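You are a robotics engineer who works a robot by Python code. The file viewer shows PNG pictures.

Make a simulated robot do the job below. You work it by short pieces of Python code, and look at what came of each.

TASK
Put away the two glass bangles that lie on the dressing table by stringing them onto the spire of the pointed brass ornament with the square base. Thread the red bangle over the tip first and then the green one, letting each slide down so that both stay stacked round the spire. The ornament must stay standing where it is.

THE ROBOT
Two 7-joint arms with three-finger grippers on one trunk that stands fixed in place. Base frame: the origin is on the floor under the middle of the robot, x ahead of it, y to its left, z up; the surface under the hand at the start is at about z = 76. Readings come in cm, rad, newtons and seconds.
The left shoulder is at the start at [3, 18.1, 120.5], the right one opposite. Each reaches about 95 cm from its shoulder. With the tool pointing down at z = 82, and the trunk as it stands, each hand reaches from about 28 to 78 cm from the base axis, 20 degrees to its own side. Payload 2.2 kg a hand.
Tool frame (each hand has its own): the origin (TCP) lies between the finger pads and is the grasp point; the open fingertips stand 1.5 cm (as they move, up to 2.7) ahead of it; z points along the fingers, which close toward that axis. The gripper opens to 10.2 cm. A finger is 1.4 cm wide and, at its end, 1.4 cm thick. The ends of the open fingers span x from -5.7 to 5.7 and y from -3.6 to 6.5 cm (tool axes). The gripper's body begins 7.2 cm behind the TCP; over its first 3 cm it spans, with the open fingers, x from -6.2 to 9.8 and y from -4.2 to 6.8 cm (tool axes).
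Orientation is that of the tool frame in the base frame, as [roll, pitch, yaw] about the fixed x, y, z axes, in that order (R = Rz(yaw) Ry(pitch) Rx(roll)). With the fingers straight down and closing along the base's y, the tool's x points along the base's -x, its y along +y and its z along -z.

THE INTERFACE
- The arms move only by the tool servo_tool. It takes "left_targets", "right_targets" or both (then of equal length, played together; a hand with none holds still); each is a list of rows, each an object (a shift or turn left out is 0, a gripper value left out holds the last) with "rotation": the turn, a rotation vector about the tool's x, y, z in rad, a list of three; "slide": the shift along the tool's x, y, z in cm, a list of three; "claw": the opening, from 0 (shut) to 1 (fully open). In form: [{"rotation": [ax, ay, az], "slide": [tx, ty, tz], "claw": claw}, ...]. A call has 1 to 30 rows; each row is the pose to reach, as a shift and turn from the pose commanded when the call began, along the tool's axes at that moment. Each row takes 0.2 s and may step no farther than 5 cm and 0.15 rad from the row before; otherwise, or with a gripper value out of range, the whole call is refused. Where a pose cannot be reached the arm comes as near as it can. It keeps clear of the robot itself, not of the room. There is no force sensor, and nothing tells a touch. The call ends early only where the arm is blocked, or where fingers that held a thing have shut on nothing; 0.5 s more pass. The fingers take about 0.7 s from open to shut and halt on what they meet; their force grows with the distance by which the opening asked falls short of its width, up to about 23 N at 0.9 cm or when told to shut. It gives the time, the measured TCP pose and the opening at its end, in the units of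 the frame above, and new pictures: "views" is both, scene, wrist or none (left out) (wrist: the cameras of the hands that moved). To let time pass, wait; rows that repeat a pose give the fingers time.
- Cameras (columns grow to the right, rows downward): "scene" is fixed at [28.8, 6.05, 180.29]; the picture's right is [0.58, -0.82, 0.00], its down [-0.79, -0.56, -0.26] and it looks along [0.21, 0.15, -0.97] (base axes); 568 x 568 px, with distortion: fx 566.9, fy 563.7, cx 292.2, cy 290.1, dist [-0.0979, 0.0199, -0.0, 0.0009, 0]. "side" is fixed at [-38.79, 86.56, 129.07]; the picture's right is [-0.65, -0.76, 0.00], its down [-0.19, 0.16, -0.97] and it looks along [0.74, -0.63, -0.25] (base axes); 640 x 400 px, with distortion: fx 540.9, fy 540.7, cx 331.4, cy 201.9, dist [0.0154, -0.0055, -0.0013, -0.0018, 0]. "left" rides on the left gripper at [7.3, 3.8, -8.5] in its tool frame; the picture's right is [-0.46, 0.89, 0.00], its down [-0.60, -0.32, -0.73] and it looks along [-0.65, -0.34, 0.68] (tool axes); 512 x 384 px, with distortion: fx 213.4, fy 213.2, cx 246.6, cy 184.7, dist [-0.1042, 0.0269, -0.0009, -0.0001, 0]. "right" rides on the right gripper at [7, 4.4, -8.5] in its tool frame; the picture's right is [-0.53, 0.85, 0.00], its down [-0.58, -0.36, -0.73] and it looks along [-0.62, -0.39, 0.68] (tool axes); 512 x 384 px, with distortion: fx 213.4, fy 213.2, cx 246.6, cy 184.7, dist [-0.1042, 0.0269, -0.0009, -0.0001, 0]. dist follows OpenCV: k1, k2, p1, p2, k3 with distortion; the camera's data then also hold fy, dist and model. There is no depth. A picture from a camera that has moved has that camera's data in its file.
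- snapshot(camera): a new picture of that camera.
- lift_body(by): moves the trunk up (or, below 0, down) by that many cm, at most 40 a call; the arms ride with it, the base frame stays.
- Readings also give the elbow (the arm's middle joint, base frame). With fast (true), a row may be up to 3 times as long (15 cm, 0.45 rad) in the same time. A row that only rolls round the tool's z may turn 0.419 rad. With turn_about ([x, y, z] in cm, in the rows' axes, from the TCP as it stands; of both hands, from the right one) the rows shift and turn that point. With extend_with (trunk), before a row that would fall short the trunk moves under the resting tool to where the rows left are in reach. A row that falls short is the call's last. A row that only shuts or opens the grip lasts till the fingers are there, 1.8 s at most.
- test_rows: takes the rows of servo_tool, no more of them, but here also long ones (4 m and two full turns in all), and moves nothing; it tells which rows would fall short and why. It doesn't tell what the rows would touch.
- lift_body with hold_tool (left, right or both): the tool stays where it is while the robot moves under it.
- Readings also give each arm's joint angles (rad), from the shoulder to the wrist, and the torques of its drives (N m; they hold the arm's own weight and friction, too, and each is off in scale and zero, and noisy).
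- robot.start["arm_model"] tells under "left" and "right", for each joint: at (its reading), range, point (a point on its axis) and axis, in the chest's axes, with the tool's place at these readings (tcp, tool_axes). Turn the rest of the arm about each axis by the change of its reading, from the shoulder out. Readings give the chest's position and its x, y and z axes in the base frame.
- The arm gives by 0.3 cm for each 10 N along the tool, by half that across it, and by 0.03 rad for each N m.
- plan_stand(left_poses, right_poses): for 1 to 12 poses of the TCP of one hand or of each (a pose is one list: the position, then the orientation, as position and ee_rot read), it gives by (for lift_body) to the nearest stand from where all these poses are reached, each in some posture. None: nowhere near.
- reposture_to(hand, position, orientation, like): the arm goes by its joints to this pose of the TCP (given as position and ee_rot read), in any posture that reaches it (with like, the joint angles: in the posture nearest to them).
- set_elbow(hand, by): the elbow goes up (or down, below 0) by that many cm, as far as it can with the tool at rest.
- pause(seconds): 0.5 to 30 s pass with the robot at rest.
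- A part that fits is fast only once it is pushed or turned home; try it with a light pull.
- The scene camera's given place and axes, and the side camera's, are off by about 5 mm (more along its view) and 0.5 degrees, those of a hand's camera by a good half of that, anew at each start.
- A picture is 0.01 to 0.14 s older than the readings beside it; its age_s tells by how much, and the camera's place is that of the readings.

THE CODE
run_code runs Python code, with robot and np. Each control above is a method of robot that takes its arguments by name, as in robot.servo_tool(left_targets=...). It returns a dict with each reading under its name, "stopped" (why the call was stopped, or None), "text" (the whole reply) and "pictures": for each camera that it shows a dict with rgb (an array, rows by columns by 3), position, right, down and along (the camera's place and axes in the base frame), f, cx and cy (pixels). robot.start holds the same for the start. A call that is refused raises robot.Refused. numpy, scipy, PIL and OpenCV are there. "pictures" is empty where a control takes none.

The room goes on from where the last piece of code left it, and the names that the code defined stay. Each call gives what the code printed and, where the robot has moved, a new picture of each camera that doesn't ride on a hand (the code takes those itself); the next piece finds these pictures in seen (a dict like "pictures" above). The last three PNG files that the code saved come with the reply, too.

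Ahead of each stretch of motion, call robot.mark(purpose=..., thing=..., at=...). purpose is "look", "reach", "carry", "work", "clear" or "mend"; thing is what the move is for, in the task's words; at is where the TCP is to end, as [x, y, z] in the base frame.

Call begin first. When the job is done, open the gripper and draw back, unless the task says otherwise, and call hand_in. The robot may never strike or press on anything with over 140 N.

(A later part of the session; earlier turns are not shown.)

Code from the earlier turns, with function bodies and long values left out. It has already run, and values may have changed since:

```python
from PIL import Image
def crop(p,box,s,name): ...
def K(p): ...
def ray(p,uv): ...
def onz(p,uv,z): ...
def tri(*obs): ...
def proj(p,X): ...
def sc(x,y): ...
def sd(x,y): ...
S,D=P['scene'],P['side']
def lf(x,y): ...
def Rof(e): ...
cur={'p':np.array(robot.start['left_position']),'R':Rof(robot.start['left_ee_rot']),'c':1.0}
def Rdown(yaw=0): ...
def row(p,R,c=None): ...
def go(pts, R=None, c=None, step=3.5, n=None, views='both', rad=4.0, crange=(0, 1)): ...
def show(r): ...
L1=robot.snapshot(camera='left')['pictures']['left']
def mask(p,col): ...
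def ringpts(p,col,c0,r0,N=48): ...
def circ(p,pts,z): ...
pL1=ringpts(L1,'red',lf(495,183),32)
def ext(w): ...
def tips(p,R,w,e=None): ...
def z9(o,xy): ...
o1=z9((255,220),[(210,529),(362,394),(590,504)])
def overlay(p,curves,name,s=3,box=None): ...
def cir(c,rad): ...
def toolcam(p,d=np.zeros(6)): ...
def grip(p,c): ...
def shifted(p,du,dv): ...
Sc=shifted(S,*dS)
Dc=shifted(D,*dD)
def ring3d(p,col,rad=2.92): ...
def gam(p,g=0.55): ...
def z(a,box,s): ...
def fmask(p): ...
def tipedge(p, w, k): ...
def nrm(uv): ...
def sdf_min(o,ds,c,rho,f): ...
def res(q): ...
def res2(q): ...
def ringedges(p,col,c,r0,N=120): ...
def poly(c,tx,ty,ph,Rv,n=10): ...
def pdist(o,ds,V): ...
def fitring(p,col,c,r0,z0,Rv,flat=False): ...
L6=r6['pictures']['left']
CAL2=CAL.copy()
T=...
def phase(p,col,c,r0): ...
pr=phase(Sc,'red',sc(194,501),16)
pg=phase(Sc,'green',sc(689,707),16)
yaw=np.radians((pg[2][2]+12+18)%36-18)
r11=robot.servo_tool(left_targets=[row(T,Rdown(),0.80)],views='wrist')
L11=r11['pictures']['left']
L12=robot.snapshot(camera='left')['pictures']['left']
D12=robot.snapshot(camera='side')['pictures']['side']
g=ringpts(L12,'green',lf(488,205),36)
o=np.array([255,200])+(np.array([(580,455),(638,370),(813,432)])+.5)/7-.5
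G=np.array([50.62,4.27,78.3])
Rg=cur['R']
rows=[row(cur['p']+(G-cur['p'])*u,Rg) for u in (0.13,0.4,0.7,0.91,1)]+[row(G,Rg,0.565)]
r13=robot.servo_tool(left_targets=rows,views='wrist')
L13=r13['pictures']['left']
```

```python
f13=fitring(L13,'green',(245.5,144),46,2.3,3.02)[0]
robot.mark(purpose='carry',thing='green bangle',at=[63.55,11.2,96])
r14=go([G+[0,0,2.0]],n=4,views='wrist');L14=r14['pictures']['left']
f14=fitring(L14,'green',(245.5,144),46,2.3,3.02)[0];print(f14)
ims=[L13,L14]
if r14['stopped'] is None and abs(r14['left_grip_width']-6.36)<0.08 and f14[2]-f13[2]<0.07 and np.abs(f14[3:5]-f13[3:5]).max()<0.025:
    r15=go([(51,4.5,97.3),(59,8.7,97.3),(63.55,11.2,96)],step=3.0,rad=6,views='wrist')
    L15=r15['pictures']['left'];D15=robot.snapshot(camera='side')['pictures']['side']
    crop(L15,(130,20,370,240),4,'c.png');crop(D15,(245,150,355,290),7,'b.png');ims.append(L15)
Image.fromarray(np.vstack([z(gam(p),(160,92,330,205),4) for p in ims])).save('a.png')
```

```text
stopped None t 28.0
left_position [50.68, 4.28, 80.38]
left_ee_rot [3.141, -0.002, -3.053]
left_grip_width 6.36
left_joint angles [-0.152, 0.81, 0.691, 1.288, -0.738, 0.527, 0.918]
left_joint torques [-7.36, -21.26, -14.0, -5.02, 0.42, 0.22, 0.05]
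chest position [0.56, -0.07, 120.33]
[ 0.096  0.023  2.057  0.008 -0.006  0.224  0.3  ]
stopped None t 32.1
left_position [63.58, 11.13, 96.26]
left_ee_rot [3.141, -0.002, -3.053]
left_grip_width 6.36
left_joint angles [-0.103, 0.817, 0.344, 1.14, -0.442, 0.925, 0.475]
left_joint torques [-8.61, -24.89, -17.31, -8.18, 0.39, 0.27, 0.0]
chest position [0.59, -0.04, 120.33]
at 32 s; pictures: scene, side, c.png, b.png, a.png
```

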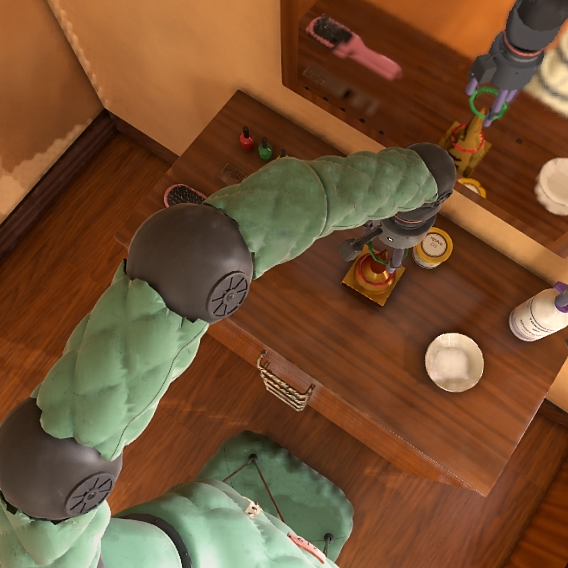

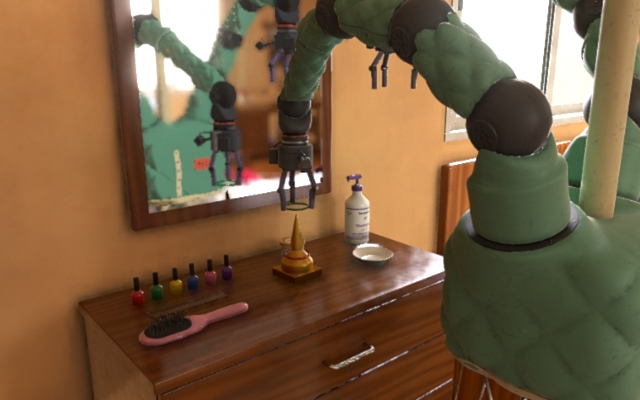

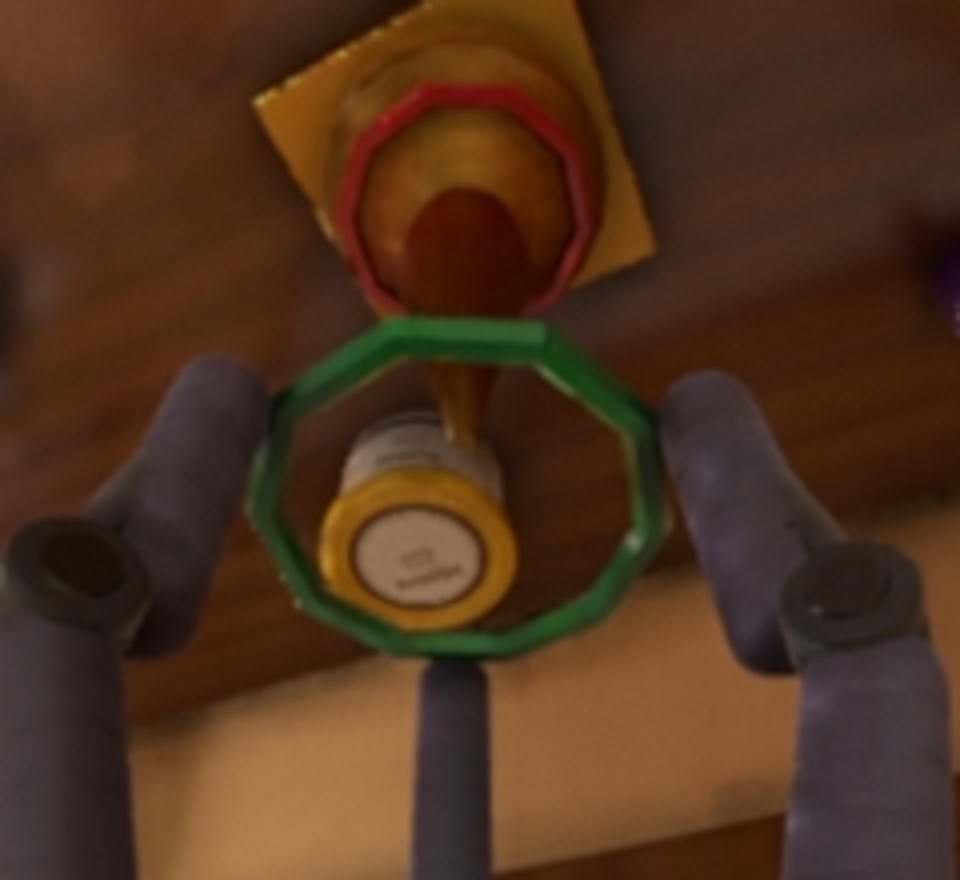

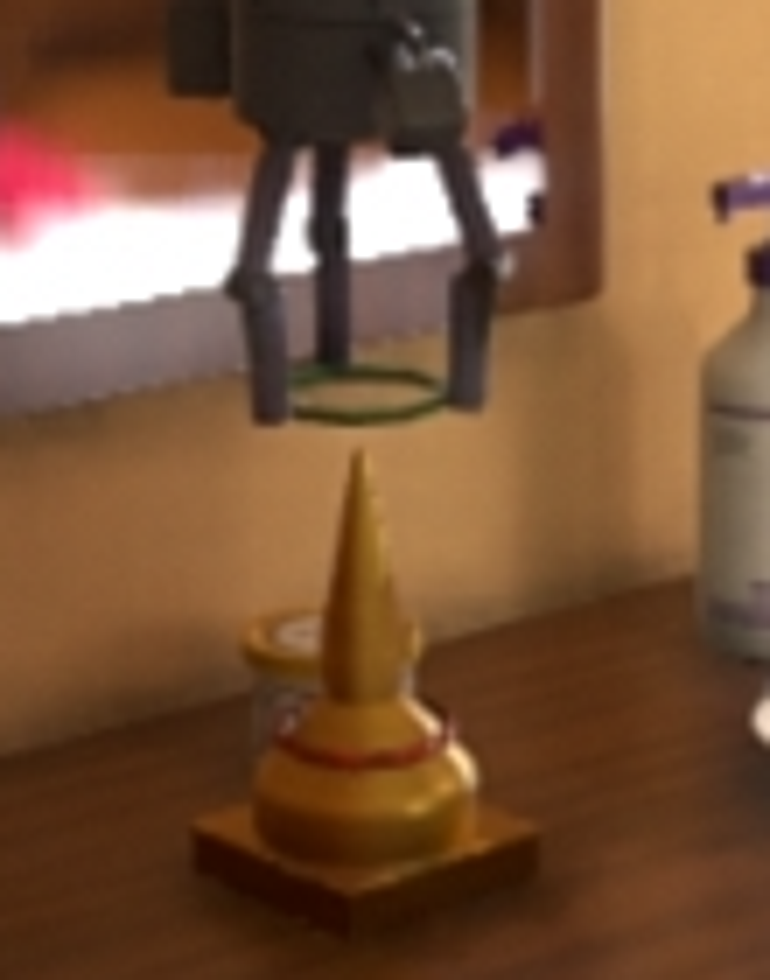

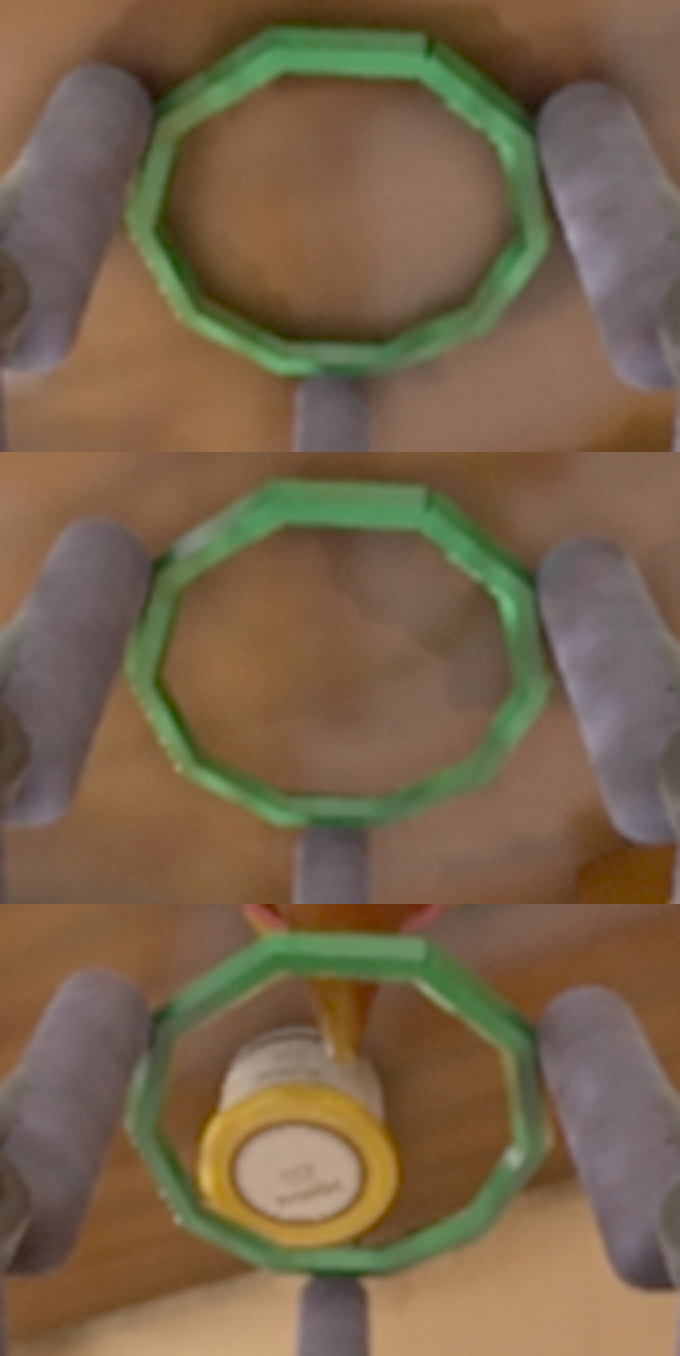

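```python
tc=toolcam(L15,CAL2)
a_,b_=(130+251/4-.4,20+102/4-.4),(130+657/4-.4,20+252/4-.4)
bc=(onz(tc,a_,18.6)+onz(tc,b_,18.6))/2;print(bc,onz(tc,(130+465/4-.4,20+452/4-.4),4.2))
o_,d_=ray(tc,(130+444/4-.4,60+926/4-.4));t_=-(o_[:2]@d_[:2])/(d_[:2]@d_[:2]);tipz=(o_+t_*d_);print('tip at last release',tipz)
T2=np.array([63.55,11.2,85.3])+cur['R']@np.r_[np.clip(bc[:2],-.2,.2),0];print(T2)
if tipz[2]<-6.35:T2[2]=85.55
robot.mark(purpose='carry',thing='green bangle',at=T2.tolist())
r16=go([T2],n=8,views='wrist')
L16=r16['pictures']['left'];D16=robot.snapshot(camera='side')['pictures']['side']
crop(L16,(130,60,370,320),4,'a.png');crop(D16,(245,170,355,290),8,'b.png')
```

```text
[ 0.068  0.105 18.6  ] [-0.134  0.011  4.2  ]
tip at last release [ 0.057 -0.102 -6.326]
[63.473 11.298 85.3  ]
stopped None t 34.1
left_position [63.54, 11.11, 85.49]
left_ee_rot [3.141, -0.002, -3.053]
left_grip_width 6.36
left_joint angles [-0.04, 0.99, 0.386, 1.051, -0.501, 0.792, 0.499]
left_joint torques [-8.11, -24.69, -15.91, -7.25, 0.22, 0.14, 0.01]
chest position [0.6, -0.04, 120.33]
at 34 s; pictures: scene, side, a.png, b.png
```

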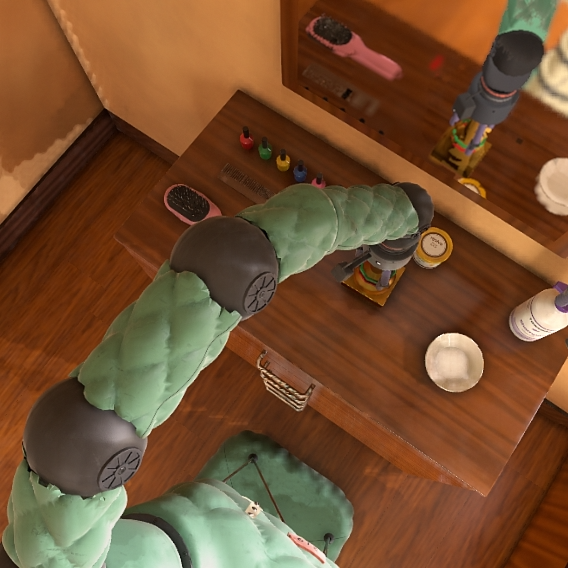

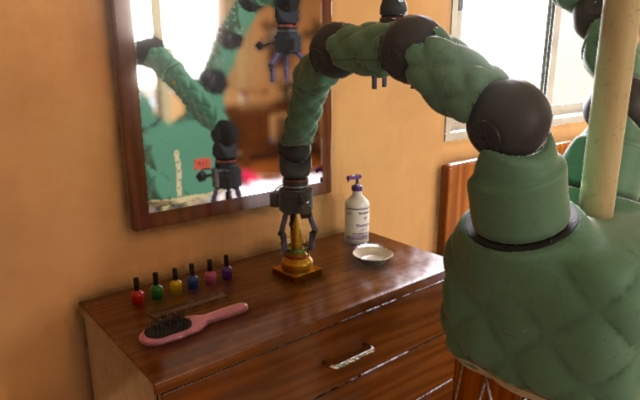

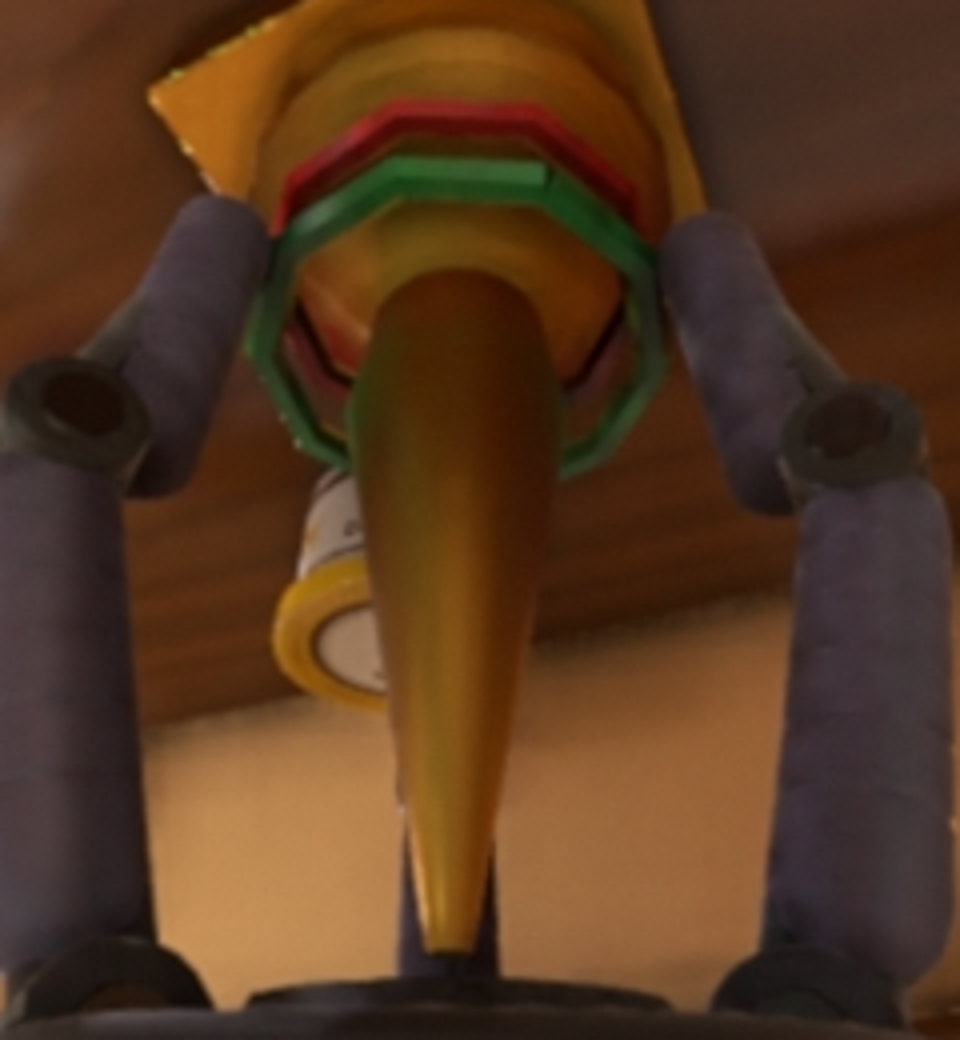

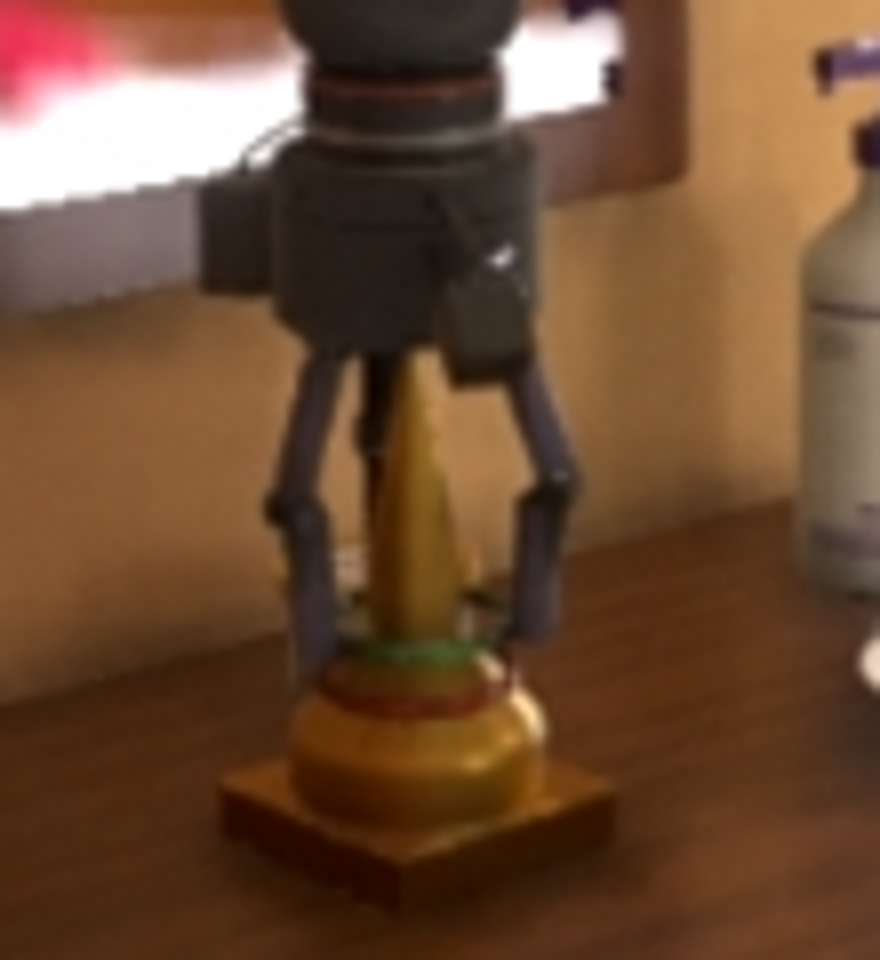

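```python
robot.mark(purpose='clear',thing='green bangle',at=[55,24,106])
r17=robot.servo_tool(left_targets=[row(T2,cur['R'],0.80)],views='wrist');cur['c']=0.80;show(r17)
crop(r17['pictures']['left'],(130,40,370,320),3,'a.png')
r18=go([(T2[0],T2[1],101),(55,24,106)],c=1.0,step=3.6,rad=5,views='wrist',crange=(0,0.4))
D18=robot.snapshot(camera='side')['pictures']['side'];S18=robot.snapshot(camera='scene')['pictures']['scene']
Image.fromarray(np.hstack([z(gam(p,.8),(265,205,330,290),9) for p in (D,D18)])).save('b.png')
Image.fromarray(np.hstack([z(gam(p,.8),(335,235,415,315),8) for p in (S,S18)])).save('c.png')
```

```text
stopped None t 34.9
left_position [63.49, 11.14, 85.47]
left_ee_rot [3.14, -0.002, -3.053]
left_grip_width 7.94
left_joint angles [-0.04, 0.991, 0.386, 1.051, -0.501, 0.794, 0.497]
left_joint torques [-8.86, -24.69, -16.56, -7.29, 0.27, 0.2, 0.01]
chest position [0.6, -0.04, 120.33]
stopped None t 37.8
left_position [55.03, 23.84, 106.09]
left_ee_rot [-3.142, -0.001, -3.053]
left_grip_width 9.91
left_joint angles [0.047, 0.361, 0.387, 1.487, -0.438, 0.935, 0.311]
left_joint torques [-7.05, -19.63, -15.61, -7.77, 0.16, 0.24, 0.01]
chest position [0.42, -0.12, 120.32]
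at 38 s; pictures: scene, side, a.png, b.png, c.png
```

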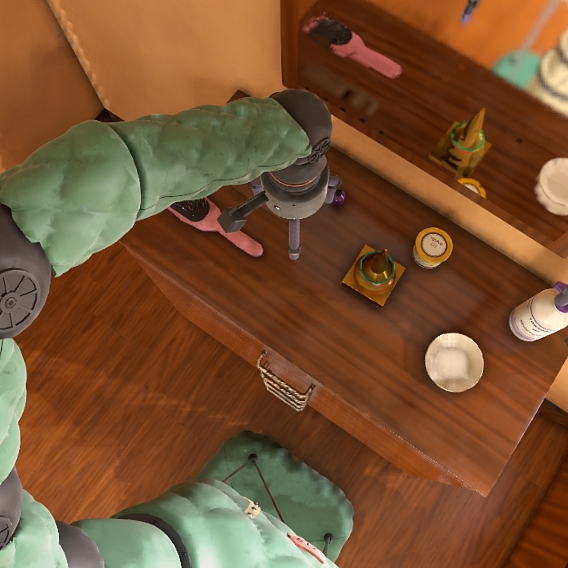

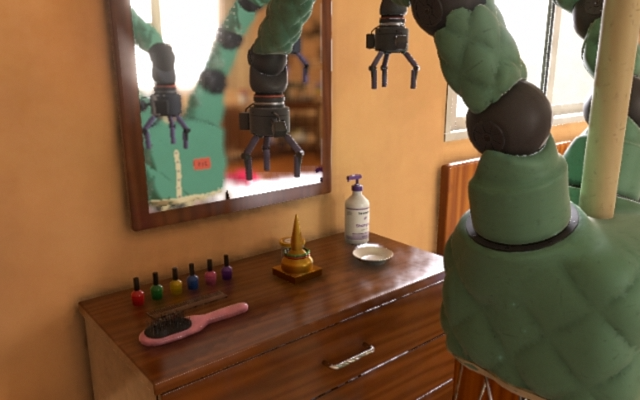

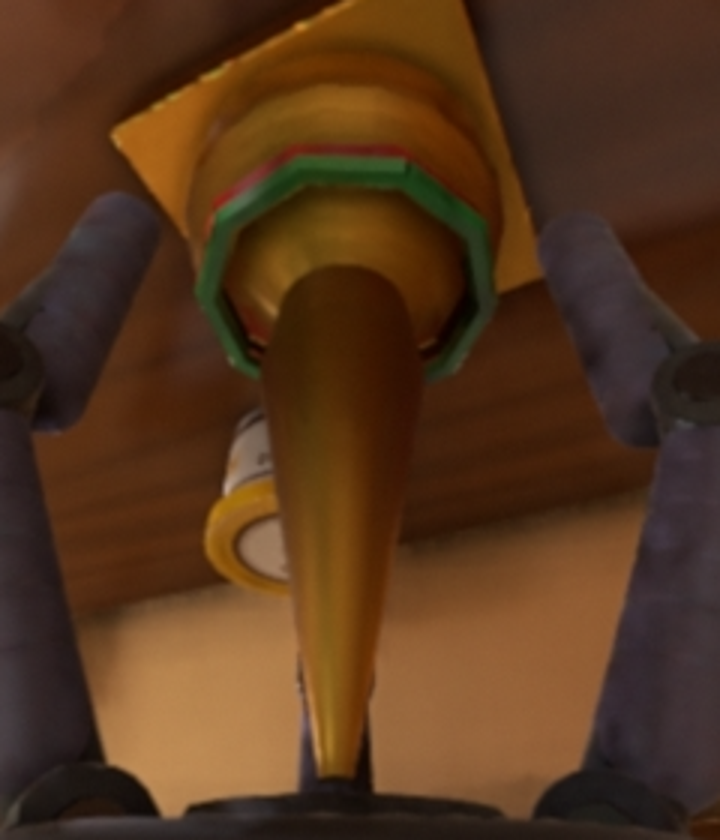

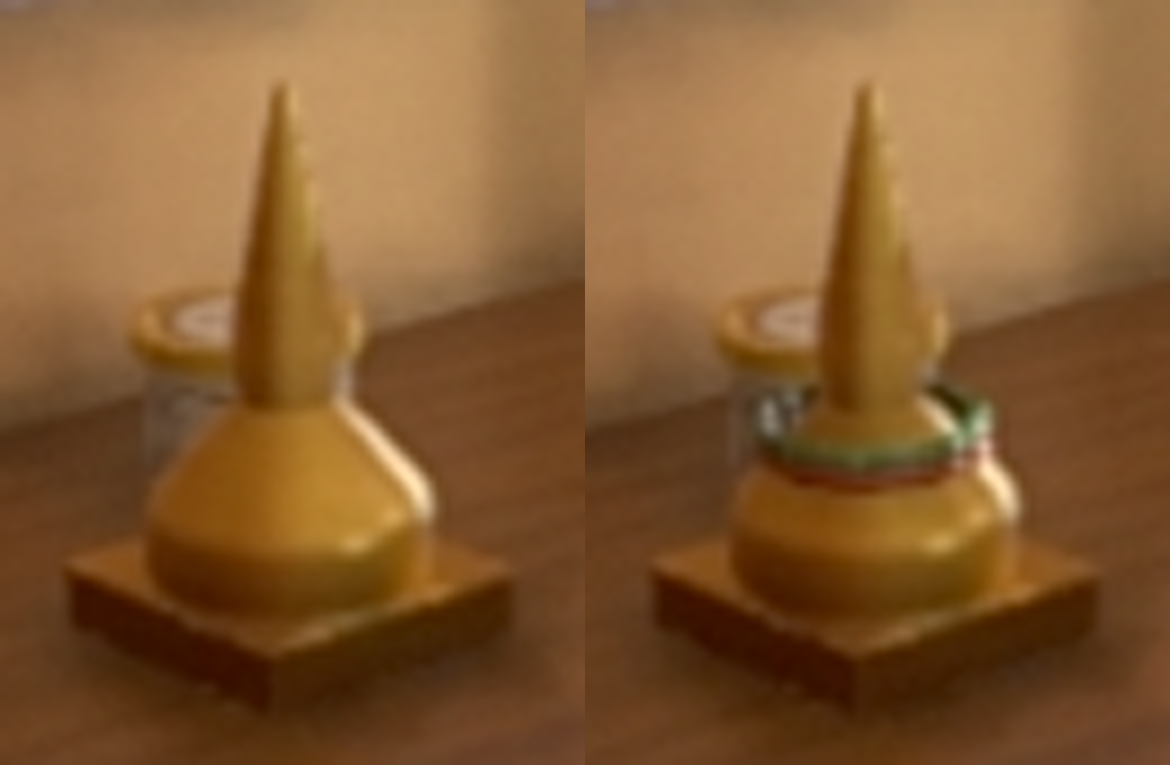

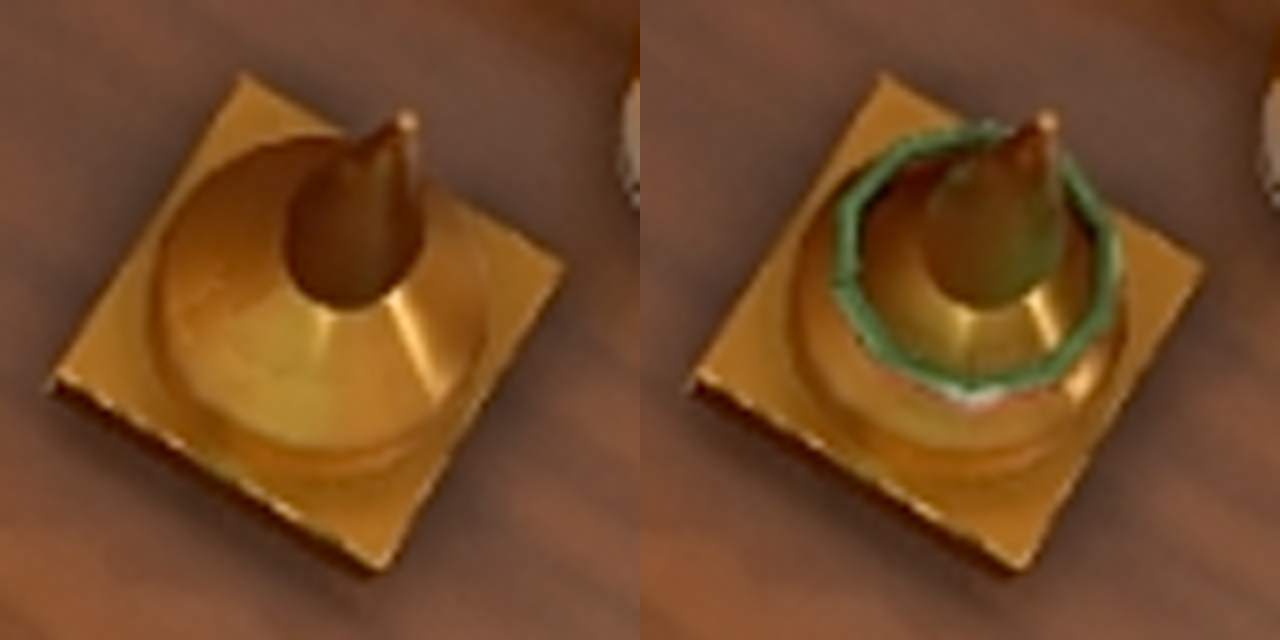

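Request:
hand_in()

```text
Handed in.
```

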